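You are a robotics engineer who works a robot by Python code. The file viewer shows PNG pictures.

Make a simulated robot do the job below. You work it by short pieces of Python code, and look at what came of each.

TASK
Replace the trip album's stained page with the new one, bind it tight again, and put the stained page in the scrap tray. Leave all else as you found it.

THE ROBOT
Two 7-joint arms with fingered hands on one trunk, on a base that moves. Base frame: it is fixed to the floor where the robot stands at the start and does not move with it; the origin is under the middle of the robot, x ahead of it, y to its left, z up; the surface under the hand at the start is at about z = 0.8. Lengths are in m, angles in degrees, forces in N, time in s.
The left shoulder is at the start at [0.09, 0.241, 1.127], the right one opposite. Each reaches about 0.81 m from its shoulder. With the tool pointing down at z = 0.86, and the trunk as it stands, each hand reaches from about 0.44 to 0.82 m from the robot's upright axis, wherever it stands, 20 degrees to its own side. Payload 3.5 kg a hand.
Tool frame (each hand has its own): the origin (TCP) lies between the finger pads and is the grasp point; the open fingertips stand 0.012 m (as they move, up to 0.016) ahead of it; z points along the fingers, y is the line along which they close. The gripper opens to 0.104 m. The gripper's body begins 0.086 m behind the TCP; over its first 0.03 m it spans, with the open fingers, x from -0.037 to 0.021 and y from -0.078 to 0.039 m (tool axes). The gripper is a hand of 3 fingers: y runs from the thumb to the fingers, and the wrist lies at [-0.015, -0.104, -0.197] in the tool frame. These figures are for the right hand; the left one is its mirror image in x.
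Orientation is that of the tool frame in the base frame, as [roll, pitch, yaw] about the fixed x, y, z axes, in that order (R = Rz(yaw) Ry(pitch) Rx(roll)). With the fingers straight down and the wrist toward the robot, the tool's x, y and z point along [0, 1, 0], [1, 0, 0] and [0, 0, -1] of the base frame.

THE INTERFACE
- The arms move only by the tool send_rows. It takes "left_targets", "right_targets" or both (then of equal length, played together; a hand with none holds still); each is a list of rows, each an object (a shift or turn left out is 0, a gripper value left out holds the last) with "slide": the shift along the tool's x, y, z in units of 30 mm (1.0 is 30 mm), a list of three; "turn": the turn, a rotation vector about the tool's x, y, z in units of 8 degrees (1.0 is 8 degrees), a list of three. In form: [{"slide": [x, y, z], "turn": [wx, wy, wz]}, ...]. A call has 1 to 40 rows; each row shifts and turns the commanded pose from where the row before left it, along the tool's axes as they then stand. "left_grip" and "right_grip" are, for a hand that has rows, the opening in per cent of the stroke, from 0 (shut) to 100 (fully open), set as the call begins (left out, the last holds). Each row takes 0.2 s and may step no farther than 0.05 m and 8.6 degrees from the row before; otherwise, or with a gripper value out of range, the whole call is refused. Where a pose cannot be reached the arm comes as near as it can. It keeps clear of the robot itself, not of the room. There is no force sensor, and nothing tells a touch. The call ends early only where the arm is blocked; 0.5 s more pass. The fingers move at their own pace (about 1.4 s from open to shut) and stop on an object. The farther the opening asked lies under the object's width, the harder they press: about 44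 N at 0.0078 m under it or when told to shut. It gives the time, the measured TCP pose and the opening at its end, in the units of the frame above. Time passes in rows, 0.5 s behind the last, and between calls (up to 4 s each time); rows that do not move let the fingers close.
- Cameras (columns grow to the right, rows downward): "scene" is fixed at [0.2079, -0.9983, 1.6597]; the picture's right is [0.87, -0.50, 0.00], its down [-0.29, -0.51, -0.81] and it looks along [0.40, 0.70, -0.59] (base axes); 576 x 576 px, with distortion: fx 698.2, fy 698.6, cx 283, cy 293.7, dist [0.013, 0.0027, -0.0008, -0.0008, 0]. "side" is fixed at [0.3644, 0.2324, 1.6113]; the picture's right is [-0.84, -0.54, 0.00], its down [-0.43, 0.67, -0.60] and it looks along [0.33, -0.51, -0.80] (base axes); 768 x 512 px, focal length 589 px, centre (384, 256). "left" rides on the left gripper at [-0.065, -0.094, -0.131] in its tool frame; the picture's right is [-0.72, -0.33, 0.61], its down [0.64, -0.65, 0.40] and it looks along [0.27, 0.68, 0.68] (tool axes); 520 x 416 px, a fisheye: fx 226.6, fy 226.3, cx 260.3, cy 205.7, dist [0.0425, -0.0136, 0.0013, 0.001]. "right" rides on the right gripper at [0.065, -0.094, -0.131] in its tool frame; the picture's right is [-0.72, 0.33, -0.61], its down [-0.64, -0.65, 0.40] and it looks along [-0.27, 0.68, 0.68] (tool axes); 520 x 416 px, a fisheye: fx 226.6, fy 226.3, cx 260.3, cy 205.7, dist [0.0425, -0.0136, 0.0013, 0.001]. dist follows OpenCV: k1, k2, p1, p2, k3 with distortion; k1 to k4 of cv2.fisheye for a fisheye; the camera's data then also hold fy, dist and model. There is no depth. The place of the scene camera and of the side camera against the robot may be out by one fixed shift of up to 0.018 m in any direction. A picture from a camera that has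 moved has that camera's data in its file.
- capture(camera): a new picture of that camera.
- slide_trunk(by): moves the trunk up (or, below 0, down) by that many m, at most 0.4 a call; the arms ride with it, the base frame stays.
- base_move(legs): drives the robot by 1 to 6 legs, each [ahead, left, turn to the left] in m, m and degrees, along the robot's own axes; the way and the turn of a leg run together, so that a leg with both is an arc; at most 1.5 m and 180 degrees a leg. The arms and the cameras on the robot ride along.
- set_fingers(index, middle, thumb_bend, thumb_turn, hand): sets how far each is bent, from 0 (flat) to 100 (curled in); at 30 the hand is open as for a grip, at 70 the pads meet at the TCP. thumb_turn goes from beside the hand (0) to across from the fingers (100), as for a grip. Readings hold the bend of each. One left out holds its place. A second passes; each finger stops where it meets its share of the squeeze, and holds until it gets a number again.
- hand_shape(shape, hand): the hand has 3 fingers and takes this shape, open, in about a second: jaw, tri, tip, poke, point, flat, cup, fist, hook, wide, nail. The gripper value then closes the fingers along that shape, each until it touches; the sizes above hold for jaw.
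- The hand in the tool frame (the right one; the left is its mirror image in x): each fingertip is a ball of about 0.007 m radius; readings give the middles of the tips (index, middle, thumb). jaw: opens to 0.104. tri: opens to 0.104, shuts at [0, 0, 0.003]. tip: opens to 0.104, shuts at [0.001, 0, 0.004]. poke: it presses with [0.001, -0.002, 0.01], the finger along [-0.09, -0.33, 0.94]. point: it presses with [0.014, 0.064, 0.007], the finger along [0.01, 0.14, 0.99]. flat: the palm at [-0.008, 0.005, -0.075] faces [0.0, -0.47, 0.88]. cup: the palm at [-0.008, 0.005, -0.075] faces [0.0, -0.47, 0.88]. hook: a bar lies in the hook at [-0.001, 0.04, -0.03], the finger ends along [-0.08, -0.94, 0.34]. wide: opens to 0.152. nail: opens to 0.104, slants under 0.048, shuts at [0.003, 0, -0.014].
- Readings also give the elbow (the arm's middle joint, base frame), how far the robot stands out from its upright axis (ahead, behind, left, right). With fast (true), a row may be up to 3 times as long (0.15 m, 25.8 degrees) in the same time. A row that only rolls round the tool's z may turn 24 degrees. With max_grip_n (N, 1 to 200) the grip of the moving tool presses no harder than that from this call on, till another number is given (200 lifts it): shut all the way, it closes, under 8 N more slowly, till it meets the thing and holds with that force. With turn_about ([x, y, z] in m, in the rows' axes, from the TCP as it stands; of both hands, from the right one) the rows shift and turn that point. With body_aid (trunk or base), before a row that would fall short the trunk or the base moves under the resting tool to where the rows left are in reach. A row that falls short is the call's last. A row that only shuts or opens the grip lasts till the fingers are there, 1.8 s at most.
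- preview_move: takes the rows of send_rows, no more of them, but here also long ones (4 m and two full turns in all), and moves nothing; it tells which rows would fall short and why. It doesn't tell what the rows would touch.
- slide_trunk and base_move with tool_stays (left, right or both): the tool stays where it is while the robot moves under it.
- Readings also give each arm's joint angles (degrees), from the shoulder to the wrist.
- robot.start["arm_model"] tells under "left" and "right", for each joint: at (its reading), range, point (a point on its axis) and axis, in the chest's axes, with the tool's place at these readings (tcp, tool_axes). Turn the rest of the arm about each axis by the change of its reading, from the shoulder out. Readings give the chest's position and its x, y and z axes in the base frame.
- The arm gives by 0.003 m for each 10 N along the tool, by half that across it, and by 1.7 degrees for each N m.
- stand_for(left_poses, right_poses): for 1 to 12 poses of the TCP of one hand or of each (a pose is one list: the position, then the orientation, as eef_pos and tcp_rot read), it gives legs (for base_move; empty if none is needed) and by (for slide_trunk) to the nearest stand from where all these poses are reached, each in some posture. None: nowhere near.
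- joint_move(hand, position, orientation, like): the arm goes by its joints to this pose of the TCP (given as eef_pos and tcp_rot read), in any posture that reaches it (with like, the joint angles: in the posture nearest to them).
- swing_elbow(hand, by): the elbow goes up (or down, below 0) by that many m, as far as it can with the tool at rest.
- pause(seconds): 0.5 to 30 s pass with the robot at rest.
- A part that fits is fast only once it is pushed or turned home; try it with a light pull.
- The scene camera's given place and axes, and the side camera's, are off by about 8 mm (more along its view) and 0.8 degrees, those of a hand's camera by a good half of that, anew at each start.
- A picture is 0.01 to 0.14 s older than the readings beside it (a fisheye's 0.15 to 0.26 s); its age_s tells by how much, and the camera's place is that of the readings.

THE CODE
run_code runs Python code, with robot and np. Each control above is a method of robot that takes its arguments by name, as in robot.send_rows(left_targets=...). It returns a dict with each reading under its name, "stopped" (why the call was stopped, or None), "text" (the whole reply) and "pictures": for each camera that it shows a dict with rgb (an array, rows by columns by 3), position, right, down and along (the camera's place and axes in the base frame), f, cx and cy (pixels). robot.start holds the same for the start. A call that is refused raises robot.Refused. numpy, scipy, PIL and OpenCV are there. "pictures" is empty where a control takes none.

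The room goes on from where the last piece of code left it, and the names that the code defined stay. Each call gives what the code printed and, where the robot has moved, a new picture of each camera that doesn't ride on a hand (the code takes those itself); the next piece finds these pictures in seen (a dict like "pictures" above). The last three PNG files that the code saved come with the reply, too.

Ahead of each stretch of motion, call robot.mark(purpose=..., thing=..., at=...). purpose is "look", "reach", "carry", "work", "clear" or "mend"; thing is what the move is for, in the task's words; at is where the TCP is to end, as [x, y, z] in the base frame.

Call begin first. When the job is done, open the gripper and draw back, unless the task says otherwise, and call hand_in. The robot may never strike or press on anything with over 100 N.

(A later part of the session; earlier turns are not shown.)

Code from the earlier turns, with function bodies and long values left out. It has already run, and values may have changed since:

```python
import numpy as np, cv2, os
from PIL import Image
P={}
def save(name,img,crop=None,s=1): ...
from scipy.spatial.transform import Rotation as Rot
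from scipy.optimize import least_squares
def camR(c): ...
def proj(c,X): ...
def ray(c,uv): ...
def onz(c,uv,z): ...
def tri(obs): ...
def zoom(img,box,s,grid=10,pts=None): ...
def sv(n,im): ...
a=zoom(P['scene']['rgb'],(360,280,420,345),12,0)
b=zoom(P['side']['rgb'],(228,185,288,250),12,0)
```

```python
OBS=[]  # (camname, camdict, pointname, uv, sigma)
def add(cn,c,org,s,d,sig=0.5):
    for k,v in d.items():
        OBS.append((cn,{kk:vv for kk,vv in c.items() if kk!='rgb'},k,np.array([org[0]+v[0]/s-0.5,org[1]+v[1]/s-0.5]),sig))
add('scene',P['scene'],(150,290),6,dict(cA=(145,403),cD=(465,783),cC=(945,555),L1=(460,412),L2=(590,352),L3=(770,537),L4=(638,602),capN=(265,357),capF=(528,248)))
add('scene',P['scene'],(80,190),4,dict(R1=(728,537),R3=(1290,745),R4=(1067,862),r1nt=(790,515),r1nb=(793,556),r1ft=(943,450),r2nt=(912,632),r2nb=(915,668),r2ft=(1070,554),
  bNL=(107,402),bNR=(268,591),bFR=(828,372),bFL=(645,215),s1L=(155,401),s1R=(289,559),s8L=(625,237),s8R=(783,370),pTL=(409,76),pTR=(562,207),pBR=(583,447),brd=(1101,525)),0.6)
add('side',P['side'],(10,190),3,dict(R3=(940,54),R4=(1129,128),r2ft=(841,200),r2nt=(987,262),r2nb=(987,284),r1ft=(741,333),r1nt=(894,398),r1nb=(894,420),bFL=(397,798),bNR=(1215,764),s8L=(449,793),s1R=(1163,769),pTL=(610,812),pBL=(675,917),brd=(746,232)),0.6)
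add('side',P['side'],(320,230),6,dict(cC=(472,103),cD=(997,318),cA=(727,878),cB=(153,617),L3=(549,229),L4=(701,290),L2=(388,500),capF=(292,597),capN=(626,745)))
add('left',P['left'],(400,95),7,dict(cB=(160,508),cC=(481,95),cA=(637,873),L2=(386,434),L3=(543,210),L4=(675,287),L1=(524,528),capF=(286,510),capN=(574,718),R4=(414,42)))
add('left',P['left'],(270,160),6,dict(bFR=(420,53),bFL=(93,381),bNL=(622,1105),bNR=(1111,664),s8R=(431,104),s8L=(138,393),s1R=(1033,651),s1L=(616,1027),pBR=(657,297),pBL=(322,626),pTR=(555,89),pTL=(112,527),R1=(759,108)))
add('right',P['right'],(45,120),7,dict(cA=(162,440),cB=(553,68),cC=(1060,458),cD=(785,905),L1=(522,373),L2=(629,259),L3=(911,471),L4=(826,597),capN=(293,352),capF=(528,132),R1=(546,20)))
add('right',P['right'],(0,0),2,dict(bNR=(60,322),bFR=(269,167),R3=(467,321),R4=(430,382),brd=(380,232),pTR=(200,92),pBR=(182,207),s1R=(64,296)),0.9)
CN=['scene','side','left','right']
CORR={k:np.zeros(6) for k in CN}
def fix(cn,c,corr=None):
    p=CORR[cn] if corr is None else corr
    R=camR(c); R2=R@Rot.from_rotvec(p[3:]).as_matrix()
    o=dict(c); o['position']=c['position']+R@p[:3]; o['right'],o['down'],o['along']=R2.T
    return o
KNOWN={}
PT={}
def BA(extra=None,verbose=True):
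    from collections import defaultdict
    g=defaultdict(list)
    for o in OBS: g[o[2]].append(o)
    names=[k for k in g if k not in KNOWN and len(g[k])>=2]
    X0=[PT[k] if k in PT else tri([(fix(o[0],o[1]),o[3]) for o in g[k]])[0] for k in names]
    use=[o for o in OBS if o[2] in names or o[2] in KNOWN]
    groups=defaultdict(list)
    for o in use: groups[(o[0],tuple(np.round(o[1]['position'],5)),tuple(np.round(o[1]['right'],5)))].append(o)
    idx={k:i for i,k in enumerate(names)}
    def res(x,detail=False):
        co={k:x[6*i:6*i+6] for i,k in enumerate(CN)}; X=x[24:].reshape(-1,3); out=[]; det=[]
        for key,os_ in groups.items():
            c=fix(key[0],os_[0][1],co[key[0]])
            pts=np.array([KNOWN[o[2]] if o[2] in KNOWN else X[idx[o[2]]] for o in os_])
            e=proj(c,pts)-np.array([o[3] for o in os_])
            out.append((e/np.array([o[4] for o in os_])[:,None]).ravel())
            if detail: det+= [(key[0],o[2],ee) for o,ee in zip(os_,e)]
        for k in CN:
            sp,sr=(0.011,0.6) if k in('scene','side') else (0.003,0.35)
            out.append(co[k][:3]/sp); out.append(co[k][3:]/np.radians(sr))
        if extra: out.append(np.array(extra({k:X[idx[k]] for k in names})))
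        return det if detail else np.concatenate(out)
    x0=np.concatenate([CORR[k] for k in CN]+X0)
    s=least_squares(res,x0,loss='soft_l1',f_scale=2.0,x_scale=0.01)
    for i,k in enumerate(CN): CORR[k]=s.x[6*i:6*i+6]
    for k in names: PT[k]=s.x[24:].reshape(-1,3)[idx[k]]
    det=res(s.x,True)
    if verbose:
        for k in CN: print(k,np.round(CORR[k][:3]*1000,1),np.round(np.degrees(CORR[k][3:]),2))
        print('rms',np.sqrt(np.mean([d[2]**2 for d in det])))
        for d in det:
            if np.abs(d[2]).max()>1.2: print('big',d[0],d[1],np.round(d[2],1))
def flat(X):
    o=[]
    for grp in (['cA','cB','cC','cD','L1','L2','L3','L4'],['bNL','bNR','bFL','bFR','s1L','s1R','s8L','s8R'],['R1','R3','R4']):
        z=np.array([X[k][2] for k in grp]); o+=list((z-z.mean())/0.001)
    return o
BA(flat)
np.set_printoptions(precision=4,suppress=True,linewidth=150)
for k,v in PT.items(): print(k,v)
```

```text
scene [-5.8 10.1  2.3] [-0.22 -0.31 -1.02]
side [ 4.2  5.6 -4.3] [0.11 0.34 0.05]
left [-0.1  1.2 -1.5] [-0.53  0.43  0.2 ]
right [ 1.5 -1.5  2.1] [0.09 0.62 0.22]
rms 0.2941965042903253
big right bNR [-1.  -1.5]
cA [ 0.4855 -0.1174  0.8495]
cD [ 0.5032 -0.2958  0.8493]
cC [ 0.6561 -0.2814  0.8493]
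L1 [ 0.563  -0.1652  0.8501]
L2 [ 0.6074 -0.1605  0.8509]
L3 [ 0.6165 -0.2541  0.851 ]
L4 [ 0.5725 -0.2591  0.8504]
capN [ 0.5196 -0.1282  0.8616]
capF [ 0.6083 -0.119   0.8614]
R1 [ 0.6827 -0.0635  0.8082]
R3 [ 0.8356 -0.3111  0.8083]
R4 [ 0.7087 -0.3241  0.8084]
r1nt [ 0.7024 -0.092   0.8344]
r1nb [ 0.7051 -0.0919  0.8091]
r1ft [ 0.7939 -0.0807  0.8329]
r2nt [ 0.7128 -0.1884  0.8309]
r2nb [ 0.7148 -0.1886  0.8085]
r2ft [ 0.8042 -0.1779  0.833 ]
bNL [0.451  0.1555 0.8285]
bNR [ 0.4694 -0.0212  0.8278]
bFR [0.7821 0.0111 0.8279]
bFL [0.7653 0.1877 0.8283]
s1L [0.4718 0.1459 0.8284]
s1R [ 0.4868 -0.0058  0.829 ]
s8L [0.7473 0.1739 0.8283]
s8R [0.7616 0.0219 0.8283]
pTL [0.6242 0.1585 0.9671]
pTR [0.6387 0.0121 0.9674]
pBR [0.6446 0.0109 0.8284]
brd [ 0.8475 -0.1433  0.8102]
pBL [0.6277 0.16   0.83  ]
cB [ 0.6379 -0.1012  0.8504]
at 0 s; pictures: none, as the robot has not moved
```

```python
sv('a.png',zoom(P['scene']['rgb'],(250,380,540,576),5,20))
sv('b.png',zoom(P['side']['rgb'],(330,80,640,270),5,20))
sv('c.png',zoom(P['scene']['rgb'],(80,60,220,190),8,20))
S=fix('scene',P['scene']); D=fix('side',P['side'])
def px(org,s,v): return np.array([org[0]+v[0]/s-.5,org[1]+v[1]/s-.5])
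for a,b in [((752,207),(345,692)),((1003,428),(672,300)),((1020,117),(60,512))]:
    print(tri([(S,px((80,190),4,a)),(D,px((10,190),3,b))]))
print(onz(D,px((10,190),3,(400,170)),0.826))
print('tray floor', tri([(S,px((80,190),4,(1010,150))),(D,px((10,190),3,(90,520)))]))
```

```text
(array([0.8209, 0.1665, 0.8291]), [[0.1, -0.0], [0.1, 0.1]])
(array([ 0.8347, -0.0763,  0.832 ]), [[1.2, -0.9], [1.3, 1.4]])
(array([1.005 , 0.1783, 0.8309]), [[0.2, -0.2], [0.4, 0.4]])
[ 1.0296 -0.0634  0.826 ]
tray floor (array([0.9976, 0.1723, 0.8161]), [[1.1, -1.1], [1.8, 1.7]])
at 0 s; pictures: a.png, b.png, c.png
```

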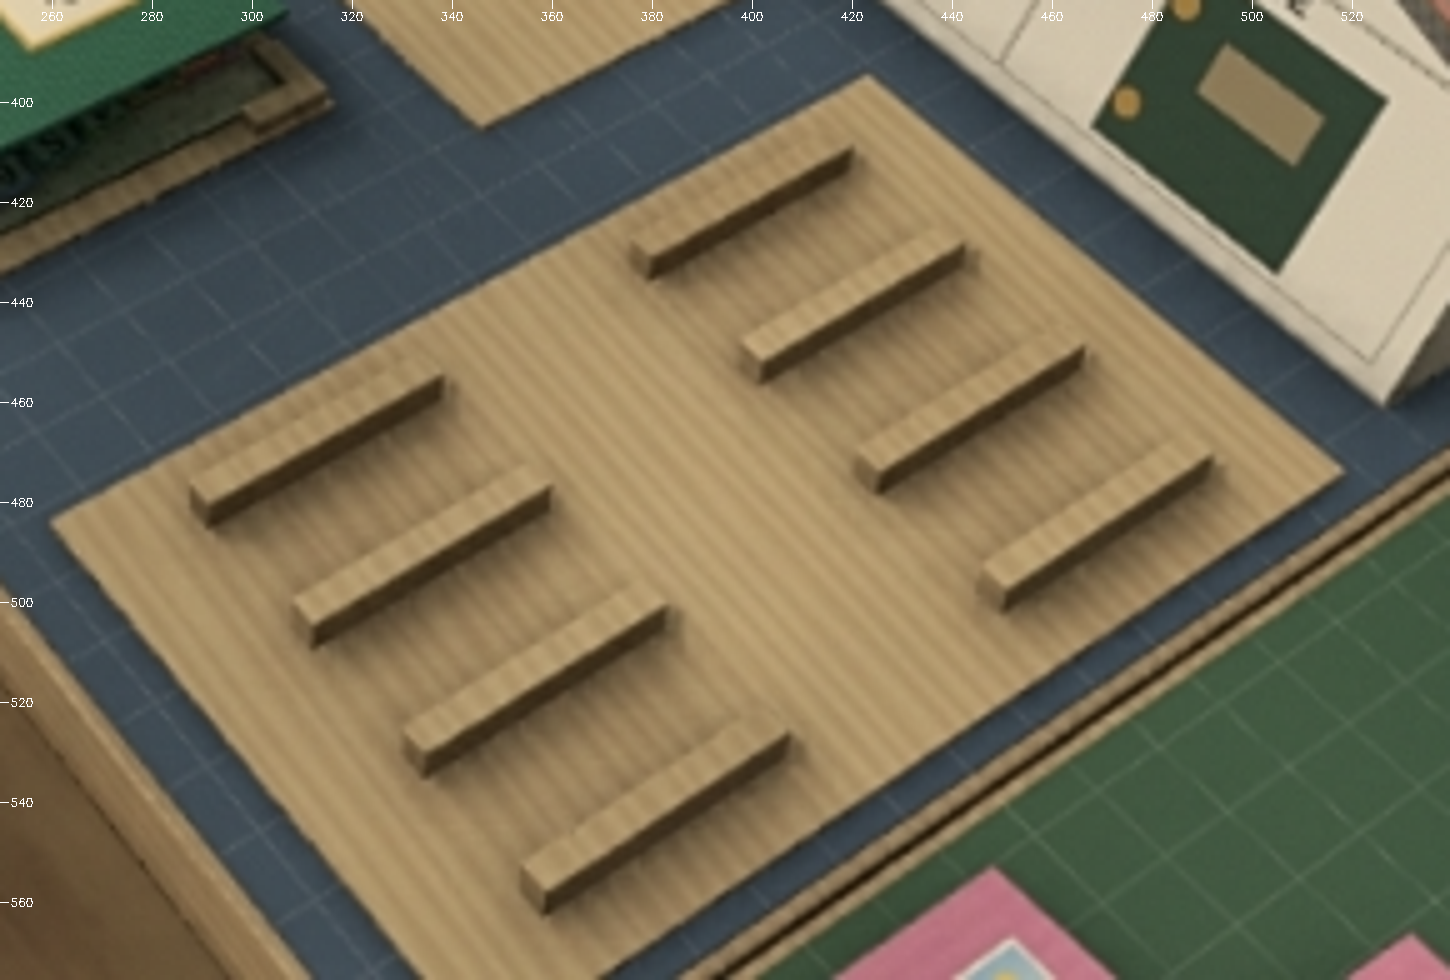

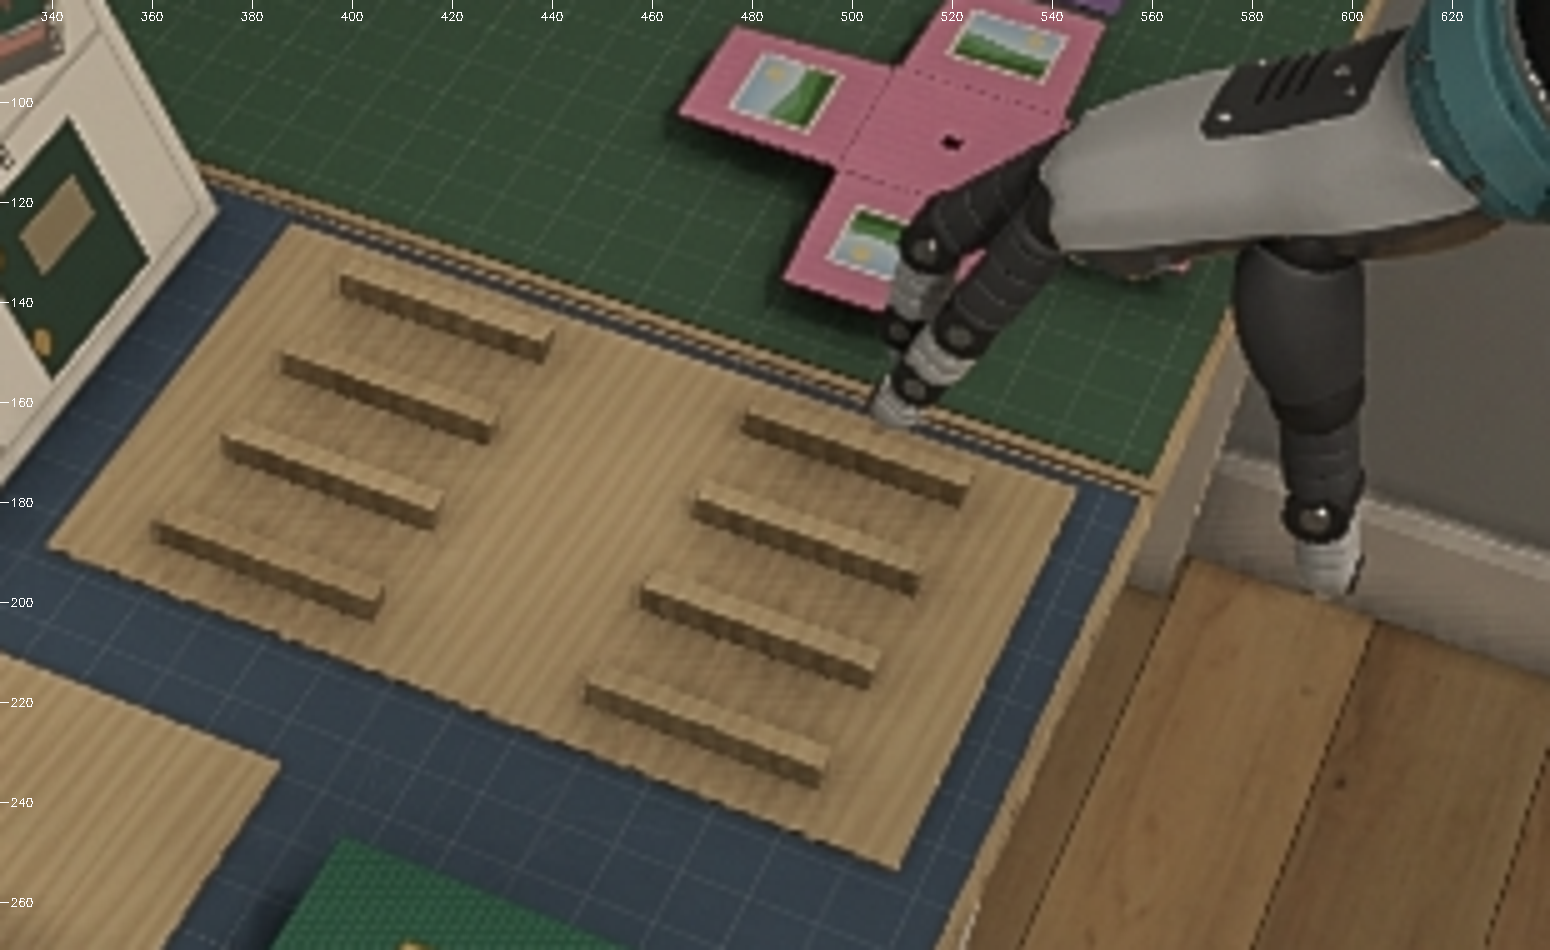

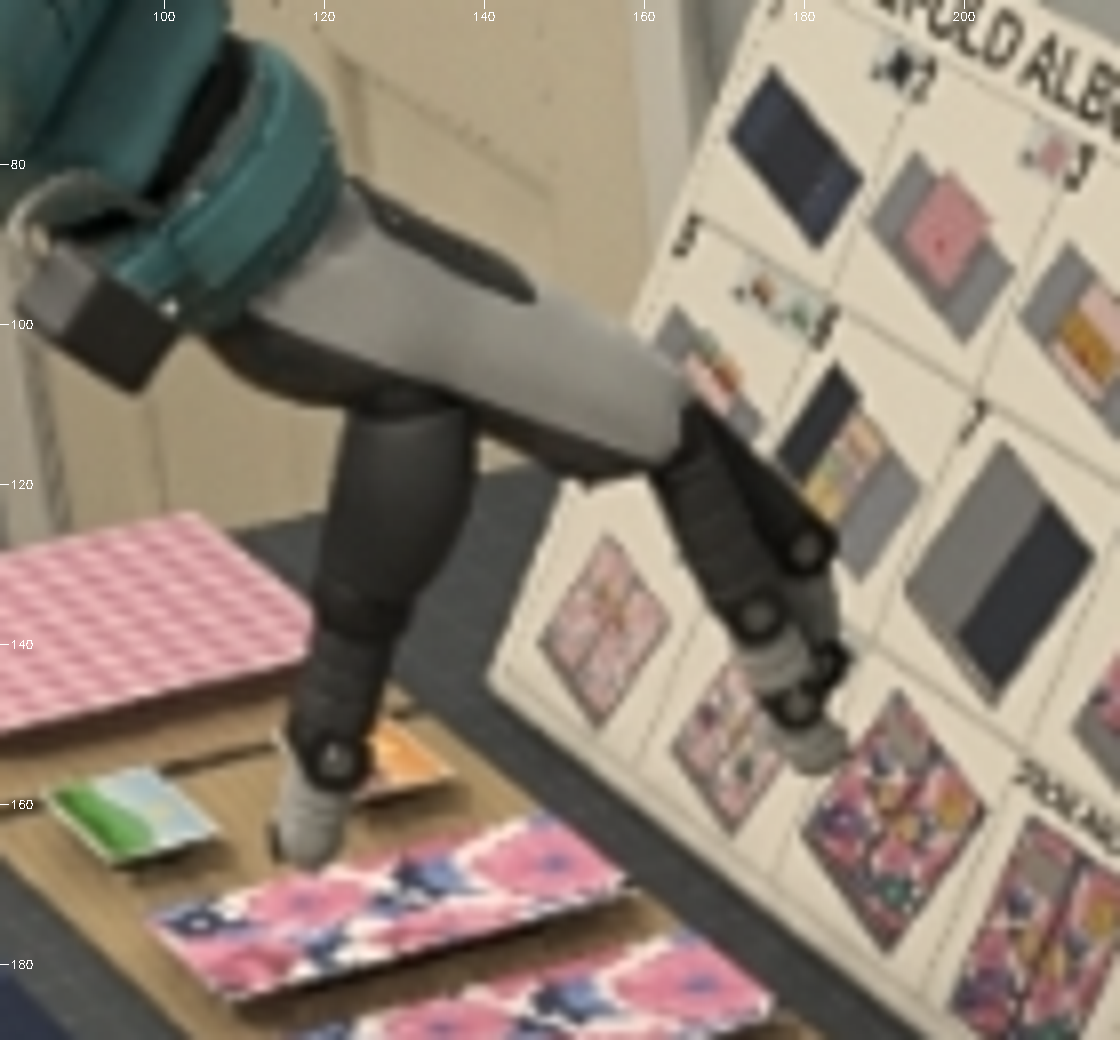

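```python
add('scene',P['scene'],(250,380),5,dict(kNL=(50,522),kFL=(868,74),kFR=(1345,469),brd2=(1386,405),g1n=(208,527),g4n=(545,914),g5n=(650,280),g8n=(1003,612)),0.6)
add('side',P['side'],(330,80),5,dict(kNL=(899,871),kFL=(47,547),kFR=(292,225),brd2=(219,209),kNR=(1077,488)),0.6)
add('right',P['right'],(0,0),2,dict(kNL=(397,575),kFL=(497,346)),0.9)
def flat(X):
    o=[]
    for grp in (['cA','cB','cC','cD','L1','L2','L3','L4'],['bNL','bNR','bFL','bFR','s1L','s1R','s8L','s8R'],['R1','R3','R4','kNL','kFL','kFR']):
        z=np.array([X[k][2] for k in grp]); o+=list((z-z.mean())/0.001)
    return o
BA(flat)
S=fix('scene',P['scene']); D=fix('side',P['side'])
for k in ['cA','cB','cC','cD','capN','capF','kNL','kFL','kFR','brd','brd2','R1','bNR']: print(k,PT[k])
zk=PT['kNL'][2]
for v in [(208,527),(545,914),(650,280),(1003,612)]: print('rib',onz(S,px((250,380),5,v),zk))
print('rib top',tri([(S,px((250,380),5,(190,483))),(D,px((330,80),5,(820,768)))]))
print('easel top left',tri([(S,px((350,170),4,(318,50))),(D,px((130,0),4,(43,480)))]))
AM=robot.start['arm_model']
def Rof(rpy): return Rot.from_euler('xyz',rpy,degrees=True).as_matrix()
def rpy(R): return Rot.from_matrix(R).as_euler('xyz',degrees=True)
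def fk(h,q,chest):
    m=AM[h]; R=np.eye(3); t=np.zeros(3); pts=[]
    for i in range(7):
        a=np.array(m['axis'][i]); a/=np.linalg.norm(a); p=np.array(m['point'][i])
        pts.append(R@p+t)
        Ri=Rot.from_rotvec(a*np.radians(q[i]-m['at'][i])).as_matrix()
        t=R@(p-Ri@p)+t; R=R@Ri
    cp,cR=chest
    return cp+cR@(R@np.array(m['tcp'])+t), cR@R@np.array(m['tool_axes']).T, [cp+cR@p for p in pts]
st=robot.start
chest0=(np.array(st['chest position']),np.array(st['chest axes']).T)
for h in ['left','right']:
    p,R,pts=fk(h,st[h+'_joint angles'],chest0); print(p,rpy(R),pts[3],pts[5])
```

```text
scene [-6.1  9.2  1.4] [-0.26 -0.28 -1.06]
side [ 4.5  5.5 -4.2] [0.11 0.3  0.04]
left [ 0.1  1.1 -1.4] [-0.53  0.41  0.18]
right [ 1.4 -1.5  2. ] [0.1  0.69 0.22]
rms 0.28427233631534
big right bNR [-1.  -1.5]
cA [ 0.4859 -0.1176  0.8494]
cB [ 0.6383 -0.1013  0.8503]
cC [ 0.6566 -0.2815  0.8492]
cD [ 0.5036 -0.296   0.8493]
capN [ 0.5199 -0.1284  0.8616]
capF [ 0.6087 -0.1191  0.8613]
kNL [ 0.5056 -0.3997  0.8081]
kFL [ 0.8396 -0.3657  0.808 ]
kFR [ 0.8607 -0.5698  0.808 ]
brd [ 0.8481 -0.1434  0.8101]
brd2 [ 0.8887 -0.5586  0.8104]
R1 [ 0.6832 -0.0636  0.808 ]
bNR [ 0.4697 -0.0213  0.8276]
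rib [ 0.5462 -0.4238  0.8081]
rib [ 0.5626 -0.578   0.8081]
rib [ 0.7191 -0.4068  0.8081]
rib [ 0.7348 -0.561   0.8081]
rib top (array([ 0.5448, -0.4157,  0.8206]), [[0.3, -0.1], [0.2, 0.2]])
easel top left (array([ 0.9964, -0.13  ,  1.0669]), [[-0.1, 0.2], [-0.2, -0.2]])
[0.5532 0.1272 1.1035] [179.9622  -0.0991  90.0129] [0.376  0.3407 1.1176] [0.4487 0.1419 1.3008]
[ 0.4622 -0.342   1.0677] [179.9785   0.0009  90.0423] [ 0.1141 -0.4921  1.2929] [ 0.3577 -0.3572  1.2649]
at 0 s; pictures: none, as the robot has not moved
```

```python
AL=np.radians(5.85)
ex=np.array([np.cos(AL),np.sin(AL),0]); ey=np.array([-np.sin(AL),np.cos(AL),0]); ez=np.array([0,0,1.])
def Rz(a): return Rot.from_euler('z',a,degrees=True).as_matrix()
RD=Rof([180,0,90])
def Rdown(a): return Rz(a)@RD      # a: heading of tool y (thumb->fingers)
def Rside(t,yaw=5.85):             # fingers along +y of the album, pitched down by t, thumb on top
    R=np.stack([[1,0,0],[0,0,-1],[0,1,0]],1).astype(float)
    return Rz(yaw)@Rot.from_euler('x',-t,degrees=True).as_matrix()@R
def iks(h,p,R,chest,n=12,seed=0,q0=None):
    rg=np.array(AM[h]['range']); rng=np.random.default_rng(seed); out=[]
    mid=rg.mean(1); half=(rg[:,1]-rg[:,0])/2
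    for i in range(n):
        q=np.clip(q0,rg[:,0]+.1,rg[:,1]-.1) if (q0 is not None and i==0) else mid+half*rng.uniform(-.7,.7,7)
        def f(q):
            pp,RR,_=fk(h,q,chest)
            return np.concatenate([(pp-p)*1000,np.degrees(Rot.from_matrix(RR@R.T).as_rotvec())*3,0.3*((q-mid)/half)**3])
        s=least_squares(f,q,bounds=(rg[:,0],rg[:,1]),max_nfev=60)
        if np.abs(s.fun[:6]).max()<1: out.append((np.min(half-np.abs(s.x-mid)),s.x))
    out.sort(key=lambda a:-a[0]); return out
def chestat(dx,dy,dz=0,a=0): return (Rz(a)@chest0[0]+[dx,dy,dz],Rz(a)@chest0[1])
tests=[('left','cap N a=%d'%a,[0.52,-0.128,0.858],Rdown(a)) for a in (-150,-84,-20,30)]+[('left','cap F a=%d'%a,[0.609,-0.119,0.858],Rdown(a)) for a in (-150,-84,-20,30)]+[
('left','cork',[0.53,0.1,0.83],Rdown(-84)),
('right','tab',[0.635,-0.275,0.84],Rside(15)),('right','rails',[0.77,-0.24,0.84],Rside(15)),('right','new',[0.635,0.085,0.96],Rdown(5.85))]
import time
t0=time.time()
for b in [(0.12,0.0,0),(0.14,-0.06,0)]:
    print(b)
    for h,n,p,R in tests:
        o=iks(h,np.array(p),R,chestat(*b),n=4)
        print(' ',h,n,[(round(m),np.round(q).astype(int).tolist(),fk(h,q,chestat(*b))[2][3].round(2)) for m,q in o[:1]])
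print(time.time()-t0)
```

```text
(0.12, 0.0, 0)
  left cap N a=-150 [(13, [93, -10, -93, 61, -59, 79, 95], array([0.5 , 0.16, 1.09]))]
  left cap N a=-84 [(9, [134, -13, -138, 100, 19, 3, 106], array([0.47, 0.16, 1.26]))]
  left cap N a=-20 [(19, [85, -4, -92, 107, 37, -93, 88], array([0.5 , 0.19, 1.04]))]
  left cap N a=30 []
  left cap F a=-150 []
  left cap F a=-84 [(17, [119, -4, -130, 80, -34, 22, 142], array([0.5, 0.2, 1.2]))]
  left cap F a=-20 [(23, [91, 0, -93, 93, 43, -79, 78], array([0.51, 0.21, 1.07]))]
  left cap F a=30 []
  left cork [(12, [115, 43, -128, 120, -82, 24, 160], array([0.44, 0.43, 1.17]))]
  right tab [(42, [78, 61, -81, 77, 121, -73, 90], array([ 0.37, -0.49,  1.06]))]
  right rails []
  right new [(24, [112, 1, -96, 93, 63, -82, 89], array([ 0.51, -0.22,  1.18]))]
(0.14, -0.06, 0)
  left cap N a=-150 [(27, [97, 4, -98, 81, -56, 72, 99], array([0.53, 0.17, 1.1 ]))]
  left cap N a=-84 [(14, [129, 4, -133, 114, 70, -9, 42], array([0.51, 0.18, 1.25]))]
  left cap N a=-20 [(20, [88, 6, -95, 122, 39, -95, 94], array([0.52, 0.18, 1.06]))]
  left cap N a=30 []
  left cap F a=-150 [(19, [94, -4, -94, 51, -56, 87, 82], array([0.53, 0.13, 1.09]))]
  left cap F a=-84 [(12, [125, 4, -135, 95, -28, 15, 135], array([0.51, 0.18, 1.23]))]
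  left cap F a=-20 [(32, [89, 11, -91, 108, 41, -83, 80], array([0.52, 0.21, 1.06]))]
  left cap F a=30 []
  left cork [(19, [98, 62, -107, 125, -85, 41, 151], array([0.39, 0.43, 1.11]))]
  right tab [(47, [77, 61, -82, 90, 117, -65, 101], array([ 0.39, -0.55,  1.06]))]
  right rails [(34, [83, 28, -77, 37, 115, -81, 86], array([ 0.5 , -0.42,  1.05]))]
  right new [(13, [112, -10, -95, 84, 64, -84, 91], array([ 0.52, -0.22,  1.18]))]
24.100406885147095
at 0 s; pictures: none, as the robot has not moved
```

```python
def pose6(p,R): return [float(v) for v in p]+[float(v) for v in rpy(R)]
LP=[pose6(p,R) for h,n,p,R in tests if h=='left' and 'a=30' not in n and 'a=-150' not in n]
RP=[pose6(p,R) for h,n,p,R in tests if h=='right']
r=robot.stand_for(left_poses=LP,right_poses=RP); print(r['text'])
for b in [(0.15,-0.06,0,0),(0.15,-0.07,0,5.85),(0.15,-0.07,0.05,5.85)]:
    print(b)
    for h,n,p,R in [t for t in tests if 'a=30' not in t[1] and 'a=-150' not in t[1]]+[('left','capF-120',[0.609,-0.119,0.858],Rdown(-120)),('left','capF0',[0.609,-0.119,0.858],Rdown(0)),('right','slot4',[0.595,0.08,0.96],Rdown(5.85))]:
        o=iks(h,np.array(p),R,chestat(*b),n=4)
        print(' ',h,n,[(round(m),np.round(q).astype(int).tolist(),fk(h,q,chestat(*b))[2][3].round(2)) for m,q in o[:1]])
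```

```text
legs: [[0.15, -0.075, 0.0], [0.0, 0.0, 15.0]]
by: -0.1
(0.15, -0.06, 0, 0)
  left cap N a=-84 [(15, [129, 4, -132, 116, 62, -11, 51], array([0.52, 0.18, 1.25]))]
  left cap N a=-20 [(16, [84, 6, -93, 123, 36, -99, 93], array([0.53, 0.18, 1.04]))]
  left cap F a=-84 [(10, [127, 3, -137, 97, -21, 12, 130], array([0.52, 0.18, 1.24]))]
  left cap F a=-20 [(34, [93, 11, -96, 110, 43, -81, 85], array([0.54, 0.21, 1.08]))]
  left cork [(17, [93, 64, -102, 127, -88, 43, 153], array([0.4 , 0.44, 1.1 ]))]
  right tab [(48, [70, 62, -73, 93, 112, -67, 103], array([ 0.39, -0.55,  1.05]))]
  right rails [(38, [84, 32, -82, 45, 120, -77, 88], array([ 0.5 , -0.44,  1.05]))]
  right new [(13, [113, -10, -96, 86, 65, -84, 93], array([ 0.53, -0.22,  1.18]))]
  left capF-120 [(32, [103, 9, -106, 77, -50, 56, 112], array([0.54, 0.2 , 1.13]))]
  left capF0 [(14, [83, 4, -87, 106, -144, 101, -85], array([0.53, 0.17, 1.03]))]
  right slot4 [(13, [117, -10, -97, 95, 68, -85, 101], array([ 0.52, -0.22,  1.2 ]))]
(0.15, -0.07, 0, 5.85)
  left cap N a=-84 [(12, [133, -5, -135, 111, 86, -2, 29], array([0.48, 0.16, 1.27]))]
  left cap N a=-20 [(24, [92, 1, -99, 120, 41, -90, 95], array([0.51, 0.19, 1.08]))]
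  left cap F a=-84 [(16, [122, 0, -131, 91, -34, 19, 138], array([0.5 , 0.19, 1.22]))]
  left cap F a=-20 [(29, [89, 6, -92, 106, 41, -81, 77], array([0.51, 0.21, 1.06]))]
  left cork [(23, [103, 54, -112, 121, -80, 38, 147], array([0.39, 0.43, 1.12]))]
  right tab [(45, [62, 71, -67, 99, 113, -64, 104], array([ 0.39, -0.56,  1.06]))]
  right rails [(38, [86, 45, -90, 58, 126, -70, 91], array([ 0.51, -0.47,  1.07]))]
  right new [(19, [115, -4, -98, 91, 66, -85, 98], array([ 0.55, -0.22,  1.19]))]
  left capF-120 [(25, [94, 2, -94, 68, -61, 67, 112], array([0.52, 0.19, 1.09]))]
  left capF0 [(21, [97, -2, -100, 102, 47, -88, 102], array([0.52, 0.17, 1.1 ]))]
  right slot4 [(18, [116, -5, -97, 99, 67, -89, 105], array([ 0.55, -0.22,  1.2 ]))]
(0.15, -0.07, 0.05, 5.85)
  left cap N a=-84 [(17, [117, 0, -130, 108, 67, -13, 36], array([0.51, 0.19, 1.24]))]
  left cap N a=-20 [(25, [80, 3, -99, 116, 30, -90, 89], array([0.5 , 0.19, 1.06]))]
  left cap F a=-84 [(15, [115, -1, -132, 88, -38, 16, 138], array([0.51, 0.18, 1.23]))]
  left cap F a=-20 [(29, [79, 6, -92, 102, 32, -79, 74], array([0.49, 0.21, 1.06]))]
  left cork [(27, [47, 48, -54, 117, -102, 67, 142], array([0.33, 0.4 , 1.01]))]
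  right tab [(50, [60, 68, -72, 94, 113, -59, 99], array([ 0.4 , -0.56,  1.09]))]
  right rails [(44, [77, 40, -81, 50, 120, -71, 87], array([ 0.51, -0.45,  1.08]))]
  right new [(19, [103, -4, -95, 91, 54, -89, 97], array([ 0.56, -0.22,  1.18]))]
  left capF-120 [(24, [89, 1, -95, 64, -64, 65, 108], array([0.51, 0.18, 1.11]))]
  left capF0 [(22, [84, -1, -97, 98, 35, -90, 97], array([0.5 , 0.17, 1.08]))]
  right slot4 [(18, [108, -5, -100, 99, 60, -89, 107], array([ 0.55, -0.21,  1.21]))]
at 0 s; pictures: scene, side
```

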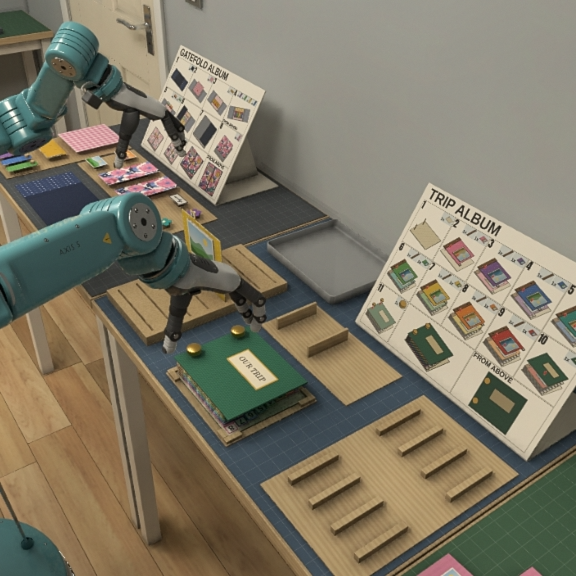

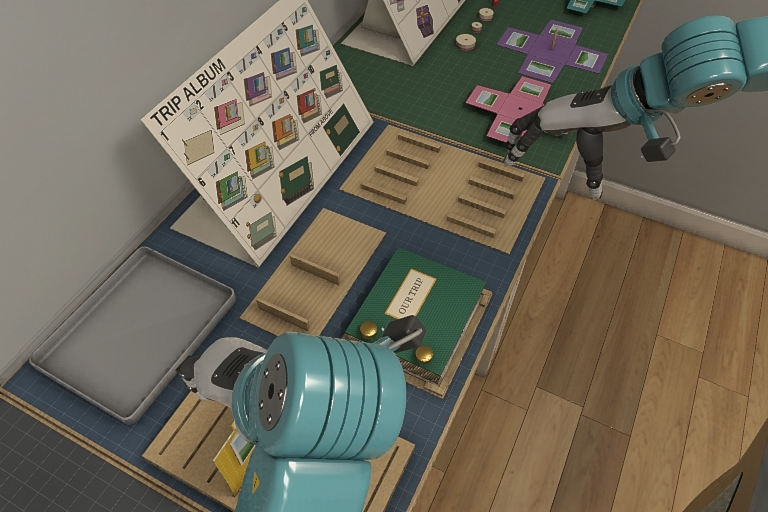

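```python
from scipy.interpolate import CubicSpline, PchipInterpolator
from scipy.spatial.transform import RotationSpline, Slerp
LAST={}; CMD={}
def upd(r):
    LAST.update({k:v for k,v in r.items() if k not in('pictures','text')}); return r
def cur(h): return np.array(LAST[h+'_eef_pos'],float),Rof(LAST[h+'_tcp_rot'])
def show(r=None):
    if r is not None and r.get('stopped'): print('STOPPED',r['stopped'])
    print('t',LAST.get('clock'),'chest',LAST.get('chest position'))
    for h in('left','right'):
        print(h,LAST[h+'_eef_pos'],LAST[h+'_tcp_rot'],'w',LAST[h+'_width'],LAST[h+'_shape'],'bend',LAST[h+'_bend'],'q',LAST[h+'_joint angles'],'elb',LAST[h+'_elbow'])
def cap(c):
    r=robot.capture(camera=c); p=r['pictures'][c]; return p
upd(robot.start)
robot.mark(purpose='reach',thing='trip album',at=[0.687,0.112,1.103])
r=upd(robot.base_move(legs=[[0.145,-0.078,5.85]])); print(r['text'])
P1={c:cap(c) for c in CN}
sv('l.png',zoom(P1['left']['rgb'],(0,0,520,416),3,20)); sv('r.png',zoom(P1['right']['rgb'],(0,0,520,416),3,20))
```

```text
clock: 1.7
left_eef_pos: [0.6847, 0.1123, 1.1034]
left_tcp_rot: [179.9, 0.1, 95.9]
left_width: 0.1036
left_shape: jaw
left_bend: [30.0, 30.0, 30.0, 97.0]
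left_fingertips: [[-0.0062, 0.0582, 0.003], [0.0098, 0.0594, 0.0043], [-0.0003, -0.0591, 0.0013]]
left_joint angles: [95.5, 23.2, -47.1, 101.8, 52.6, -115.2, 54.7]
left_elbow: [0.4908, 0.306, 1.1173]
right_eef_pos: [0.6439, -0.3637, 1.0679]
right_tcp_rot: [-180.0, 0.0, 96.0]
right_width: 0.1038
right_shape: jaw
right_bend: [30.0, 30.0, 30.0, 97.0]
right_fingertips: [[0.0061, 0.0579, 0.003], [-0.0108, 0.0589, 0.0042], [0.0004, -0.0586, 0.0012]]
right_joint angles: [12.7, 122.3, 10.0, 124.1, 97.8, -51.8, 44.5]
right_elbow: [0.3111, -0.5499, 1.2927]
trunk travel left (down, up): [-0.225, 0.529]
robot x, y, heading: [0.1482, -0.0734, 5.9]
stands out: [0.63, 0.24, 0.412, 0.571]
chest position: [0.2181, -0.0635, 1.1317]
chest axes: [[0.9755, 0.1007, -0.1957], [-0.1026, 0.9947, 0.0003], [0.1947, 0.0198, 0.9807]]
at 2 s; pictures: scene, side, l.png, r.png
```

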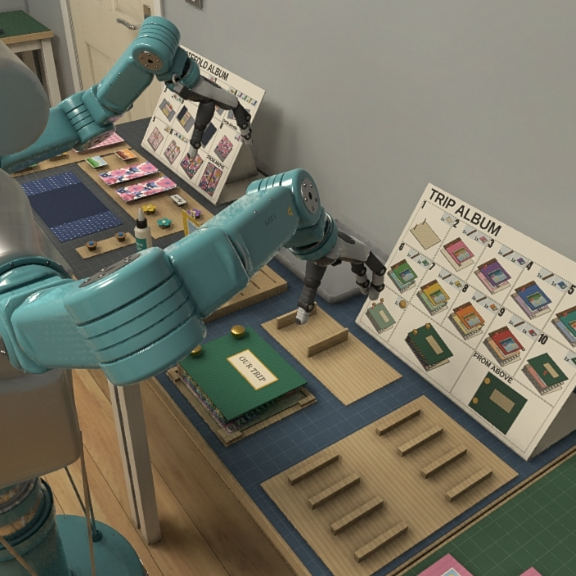

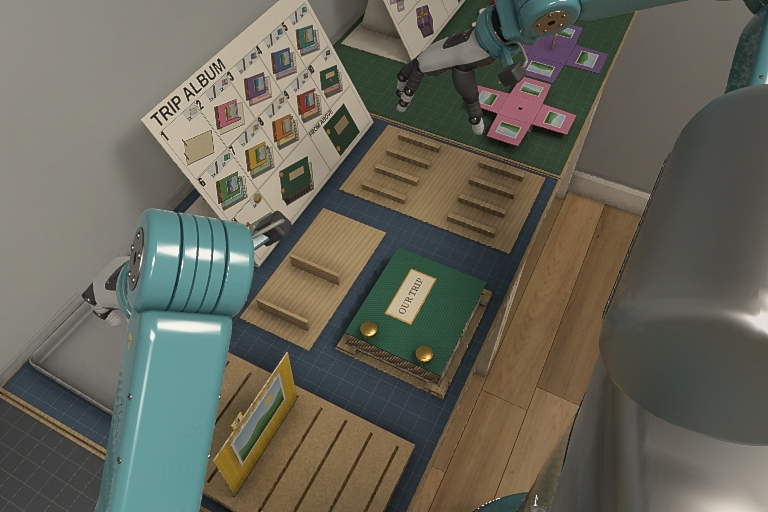

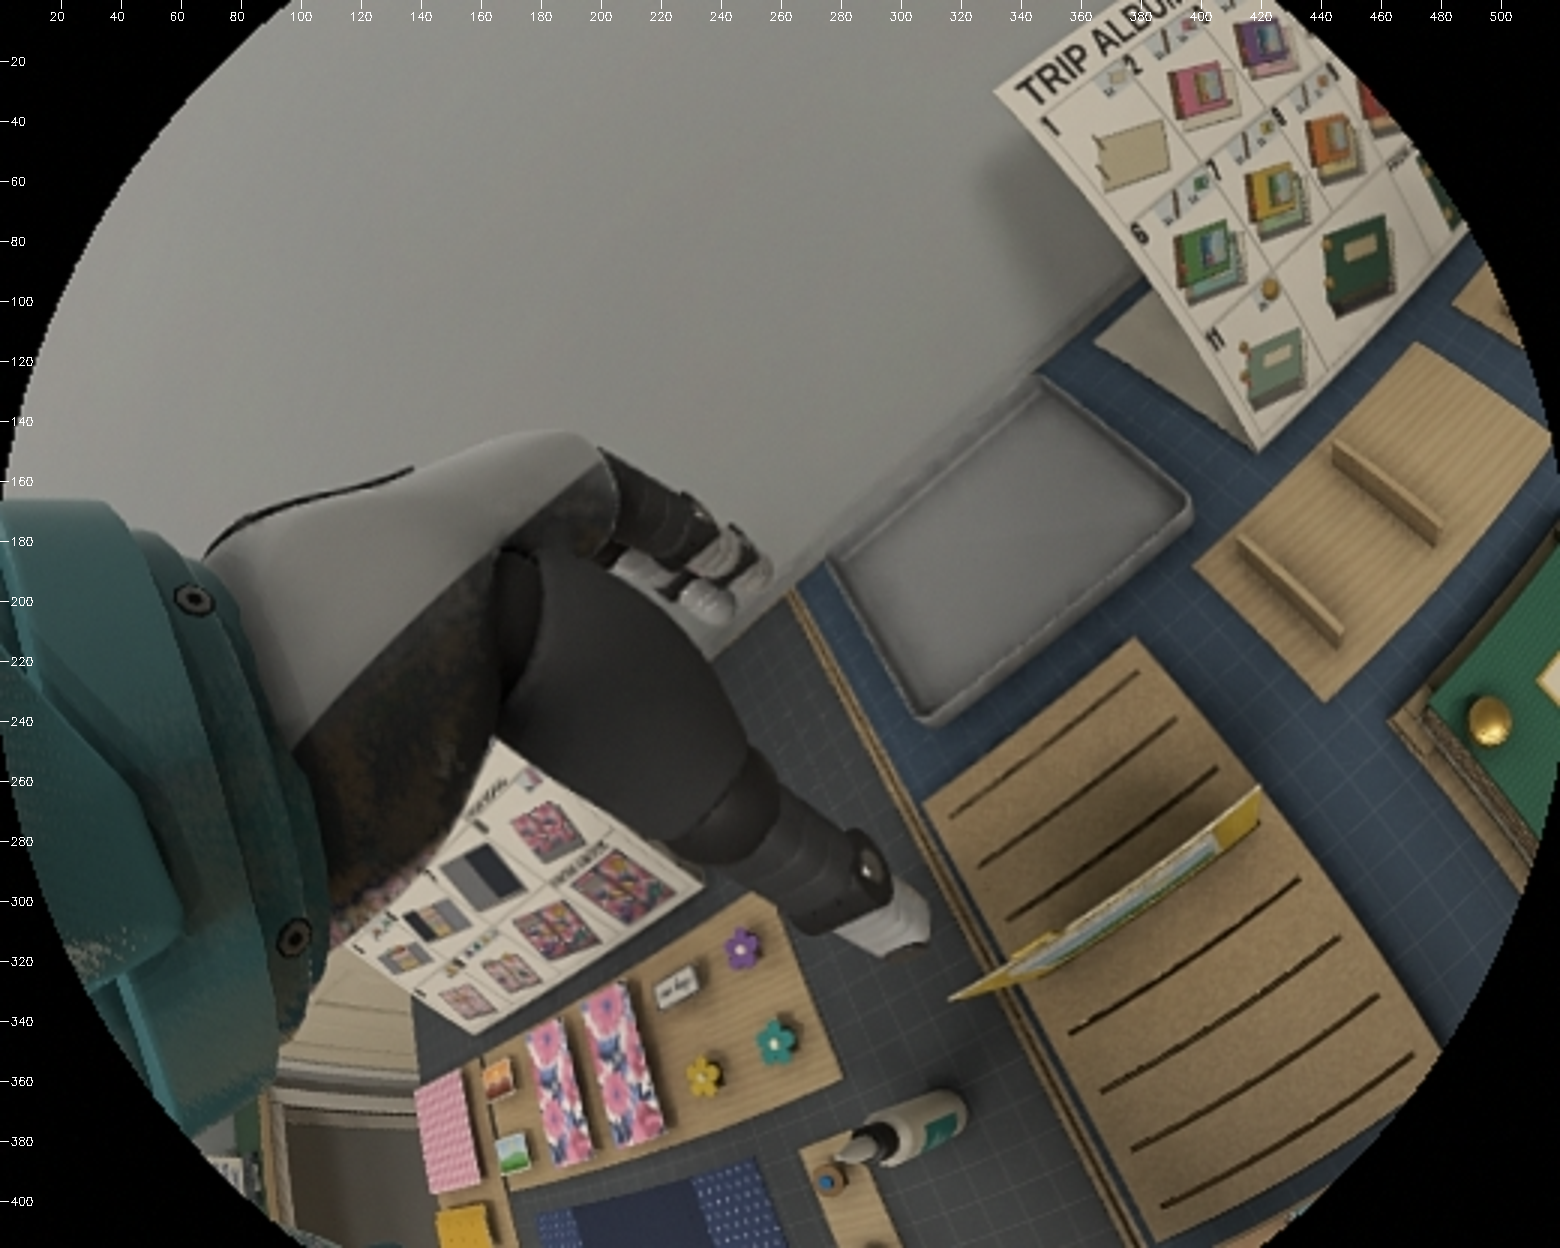

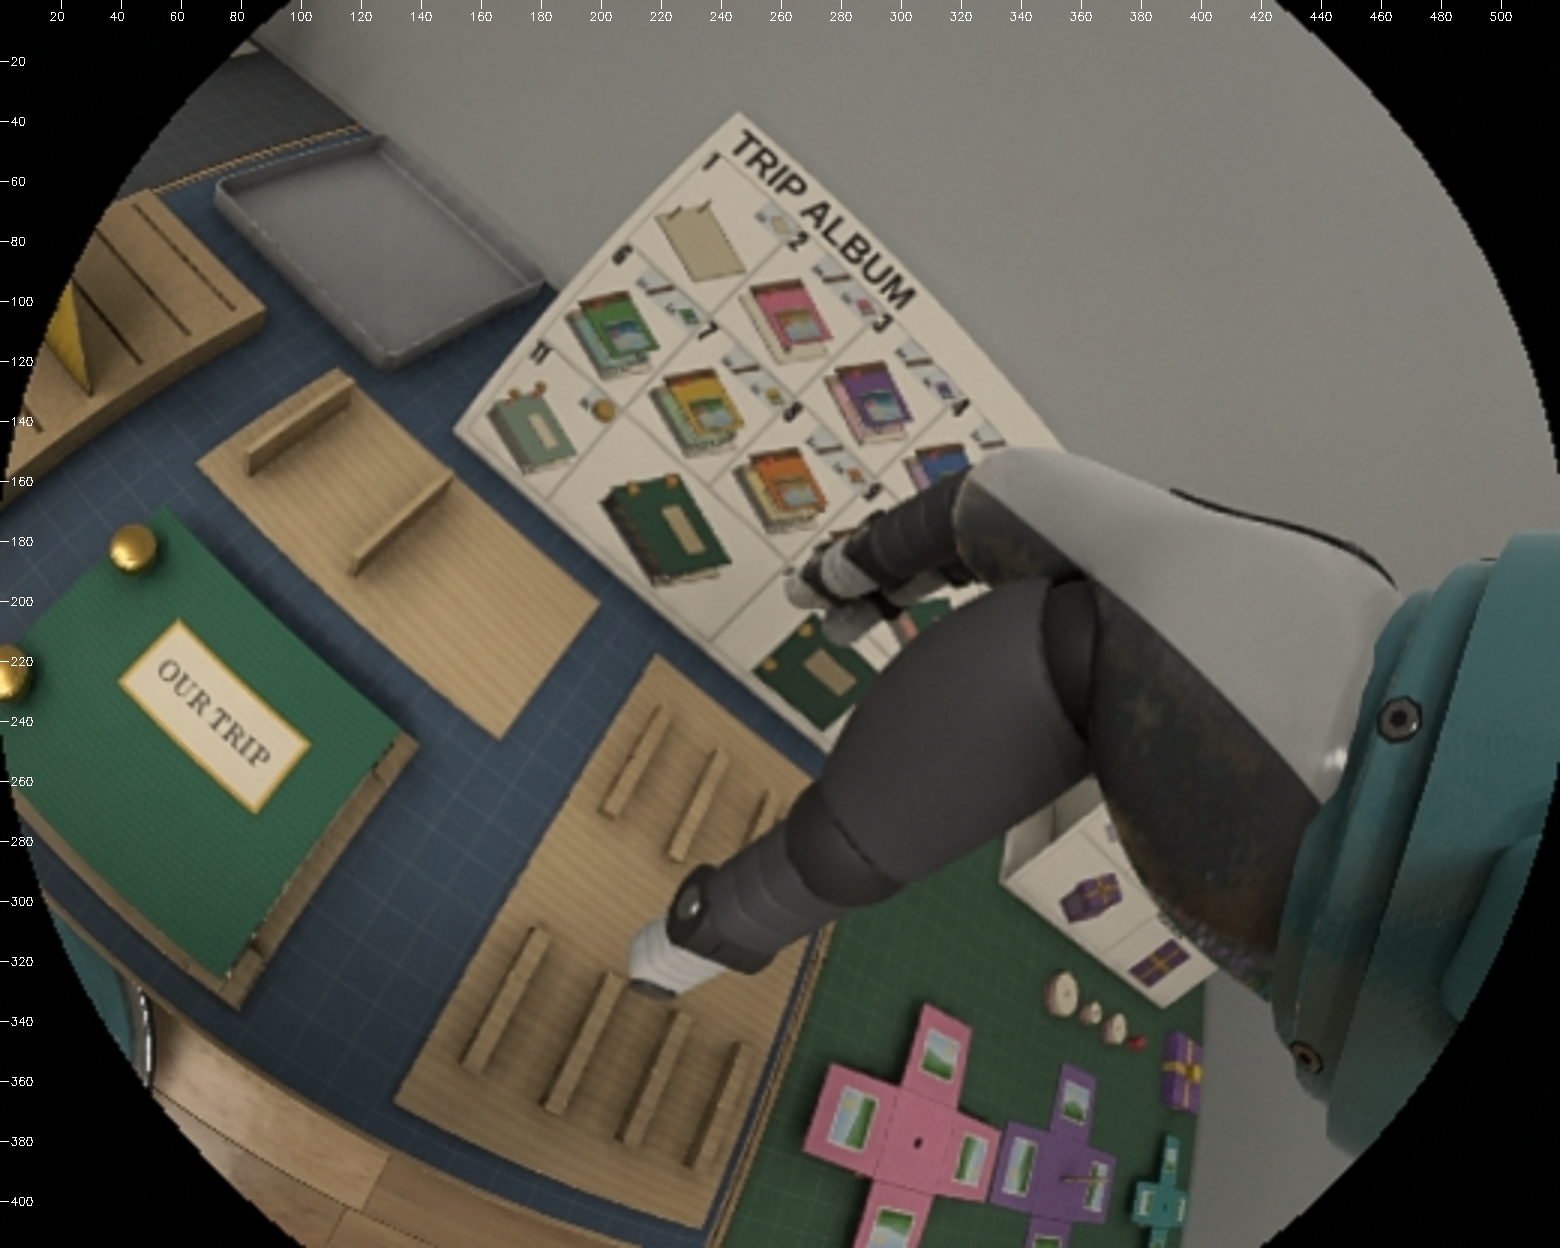

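```python
add('left',P1['left'],(0,0),3,dict(brd=(1257,452),R3=(1417,341),R2=(1193,567),R1=(1326,703),bFR=(1136,636),bFL=(922,802),s8R=(1139,672),s8L=(950,818),s1R=(1414,1054),s1L=(1162,1208),pTR=(1259,786),pTL=(947,1000),pBR=(1259,825),capF=(1490,721),kFL=(1451,302),eTL=(993,91)),0.6)
add('right',P1['right'],(0,0),3,dict(brd=(453,430),R1=(196,463),R3=(601,602),R4=(500,740),kFL=(656,654),kNL=(394,1101),kNR=(703,1229),L1=(118,681),L2=(179,618),L3=(311,744),L4=(256,815),cB=(164,505),capF=(133,549),bFR=(266,308),s8R=(235,310),pBR=(90,397),eTL=(739,111),cD=(224,980)),0.6)
add('side',P['side'],(10,190),3,dict(R2=(690,383)),0.6)
add('side',P['side'],(130,0),4,dict(eTL=(43,480)),0.6); add('scene',P['scene'],(350,170),4,dict(eTL=(318,50)),0.6)
BA(flat)
for k in ['cA','cB','cC','cD','capN','capF','kNL','R1','bNR','pTL','pTR']: print(k,PT[k])
def path(start,wps,v=0.03,w=6.5,n=None,ease=True):
    """smooth path through waypoints; returns list of (p,R), excluding start"""
    ps=[start[0]]+[np.array(a[0],float) for a in wps]; Rs=[start[1]]+[a[1] for a in wps]
    d=[max(np.linalg.norm(ps[i+1]-ps[i])/v,np.degrees(Rot.from_matrix(Rs[i].T@Rs[i+1]).magnitude())/w,1e-3) for i in range(len(ps)-1)]
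    s=np.concatenate([[0],np.cumsum(d)])
    fp=PchipInterpolator(s,np.array(ps)) if len(ps)>2 else (lambda t: ps[0]+(ps[1]-ps[0])*t/s[-1])
    sl=Slerp(s,Rot.from_matrix(np.array(Rs)))
    N=n or max(1,int(np.ceil(s[-1]*(1.12 if ease else 1))))
    u=np.arange(1,N+1)/N
    if ease and N>=5:
        wt=np.ones(N); wt[0]=.55; wt[-1]=.4; wt[-2]=.8; u=np.cumsum(wt)/wt.sum()
    return [(np.array(fp(min(t*s[-1],s[-1]))),sl(min(t*s[-1],s[-1])).as_matrix()) for t in u]
def torows(start,poses):
    p,R=start; rows=[]
    for q,Q in poses:
        rows.append({'slide':[float(x) for x in R.T@(q-p)/0.03],'turn':[float(x) for x in np.degrees(Rot.from_matrix(R.T@Q).as_rotvec())/8]})
        p,R=q,Q
    return rows
def base_of(h): return CMD[h] if h in CMD else cur(h)
def plan(L=None,R=None,v=0.03,w=6.5,ease=True):
    pl={}
    for h,wp in(('left',L),('right',R)):
        if wp is not None: pl[h]=path(base_of(h),wp,v,w,ease=ease)
    N=max(len(p) for p in pl.values())
    for h,wp in(('left',L),('right',R)):
        if wp is not None and len(pl[h])<N: pl[h]=path(base_of(h),wp,v,w,n=N,ease=ease)
    return pl
def prev(pl):
    r=robot.preview_move(**{h+'_targets':torows(base_of(h),p) for h,p in pl.items()}); print(len(list(pl.values())[0]),'rows:',r['text']); return r
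def run(pl,quiet=False,**kw):
    r=upd(robot.send_rows(**{h+'_targets':torows(base_of(h),p) for h,p in pl.items()},**kw))
    for h,p in pl.items():
        CMD[h]=p[-1]; c=cur(h)
        if not quiet or r['stopped']: print(h,'pos',c[0],'err mm',np.round((c[0]-CMD[h][0])*1000,1),'deg',np.round(np.degrees(Rot.from_matrix(c[1]@CMD[h][1].T).as_rotvec()),1),'w',LAST[h+'_width'],'bend',LAST[h+'_bend'],'q',np.round(LAST[h+'_joint angles']).astype(int))
    if r['stopped']:
        print('STOPPED',r['stopped']); 
        for h in pl: CMD.pop(h,None)
        raise RuntimeError('stopped')
    return r
capN=PT['capN'].copy(); capF=PT['capF'].copy()
FE=(PT['cC']+PT['cD'])/2
pl=plan(L=[([0.58,-0.03,1.04],Rdown(-50)),([capN[0],capN[1],0.905],Rdown(-125))],R=[(np.r_[(FE-0.075*ey-0.02*ex)[:2],0.885],Rside(20))])
prev(pl)
```

```text
scene [-1.5 13.2 -8.3] [-0.23 -0.39 -1.06]
side [  1.4   6.5 -10.1] [ 0.03  0.36 -0.07]
left [-1.3  2.7 -0.3] [-0.66  0.35  0.27]
right [ 1.9 -0.9  2.2] [-0.12  0.58  0.08]
rms 0.2936600553338327
big right bNR [-0.7 -1.3]
big right pTR [0.2 1.3]
cA [ 0.4861 -0.1167  0.8429]
cB [ 0.6406 -0.1002  0.8435]
cC [ 0.6591 -0.2827  0.8425]
cD [ 0.5046 -0.2978  0.8424]
capN [ 0.5206 -0.1276  0.8553]
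capF [ 0.6105 -0.1181  0.8547]
kNL [ 0.5065 -0.4026  0.8009]
R1 [ 0.6853 -0.062   0.8009]
bNR [ 0.4696 -0.0192  0.8208]
pTL [0.6265 0.1631 0.962 ]
pTR [0.6415 0.0146 0.9622]
23 rows: every row is in reach
left fingertips at the last pose, as now bent (base frame): [[0.482, -0.171, 0.903], [0.496, -0.182, 0.901], [0.554, -0.079, 0.903]]
right fingertips at the last pose, as now bent (base frame): [[0.576, -0.383, 0.83], [0.559, -0.384, 0.828], [0.566, -0.345, 0.94]]
at 2 s; pictures: scene, side
```

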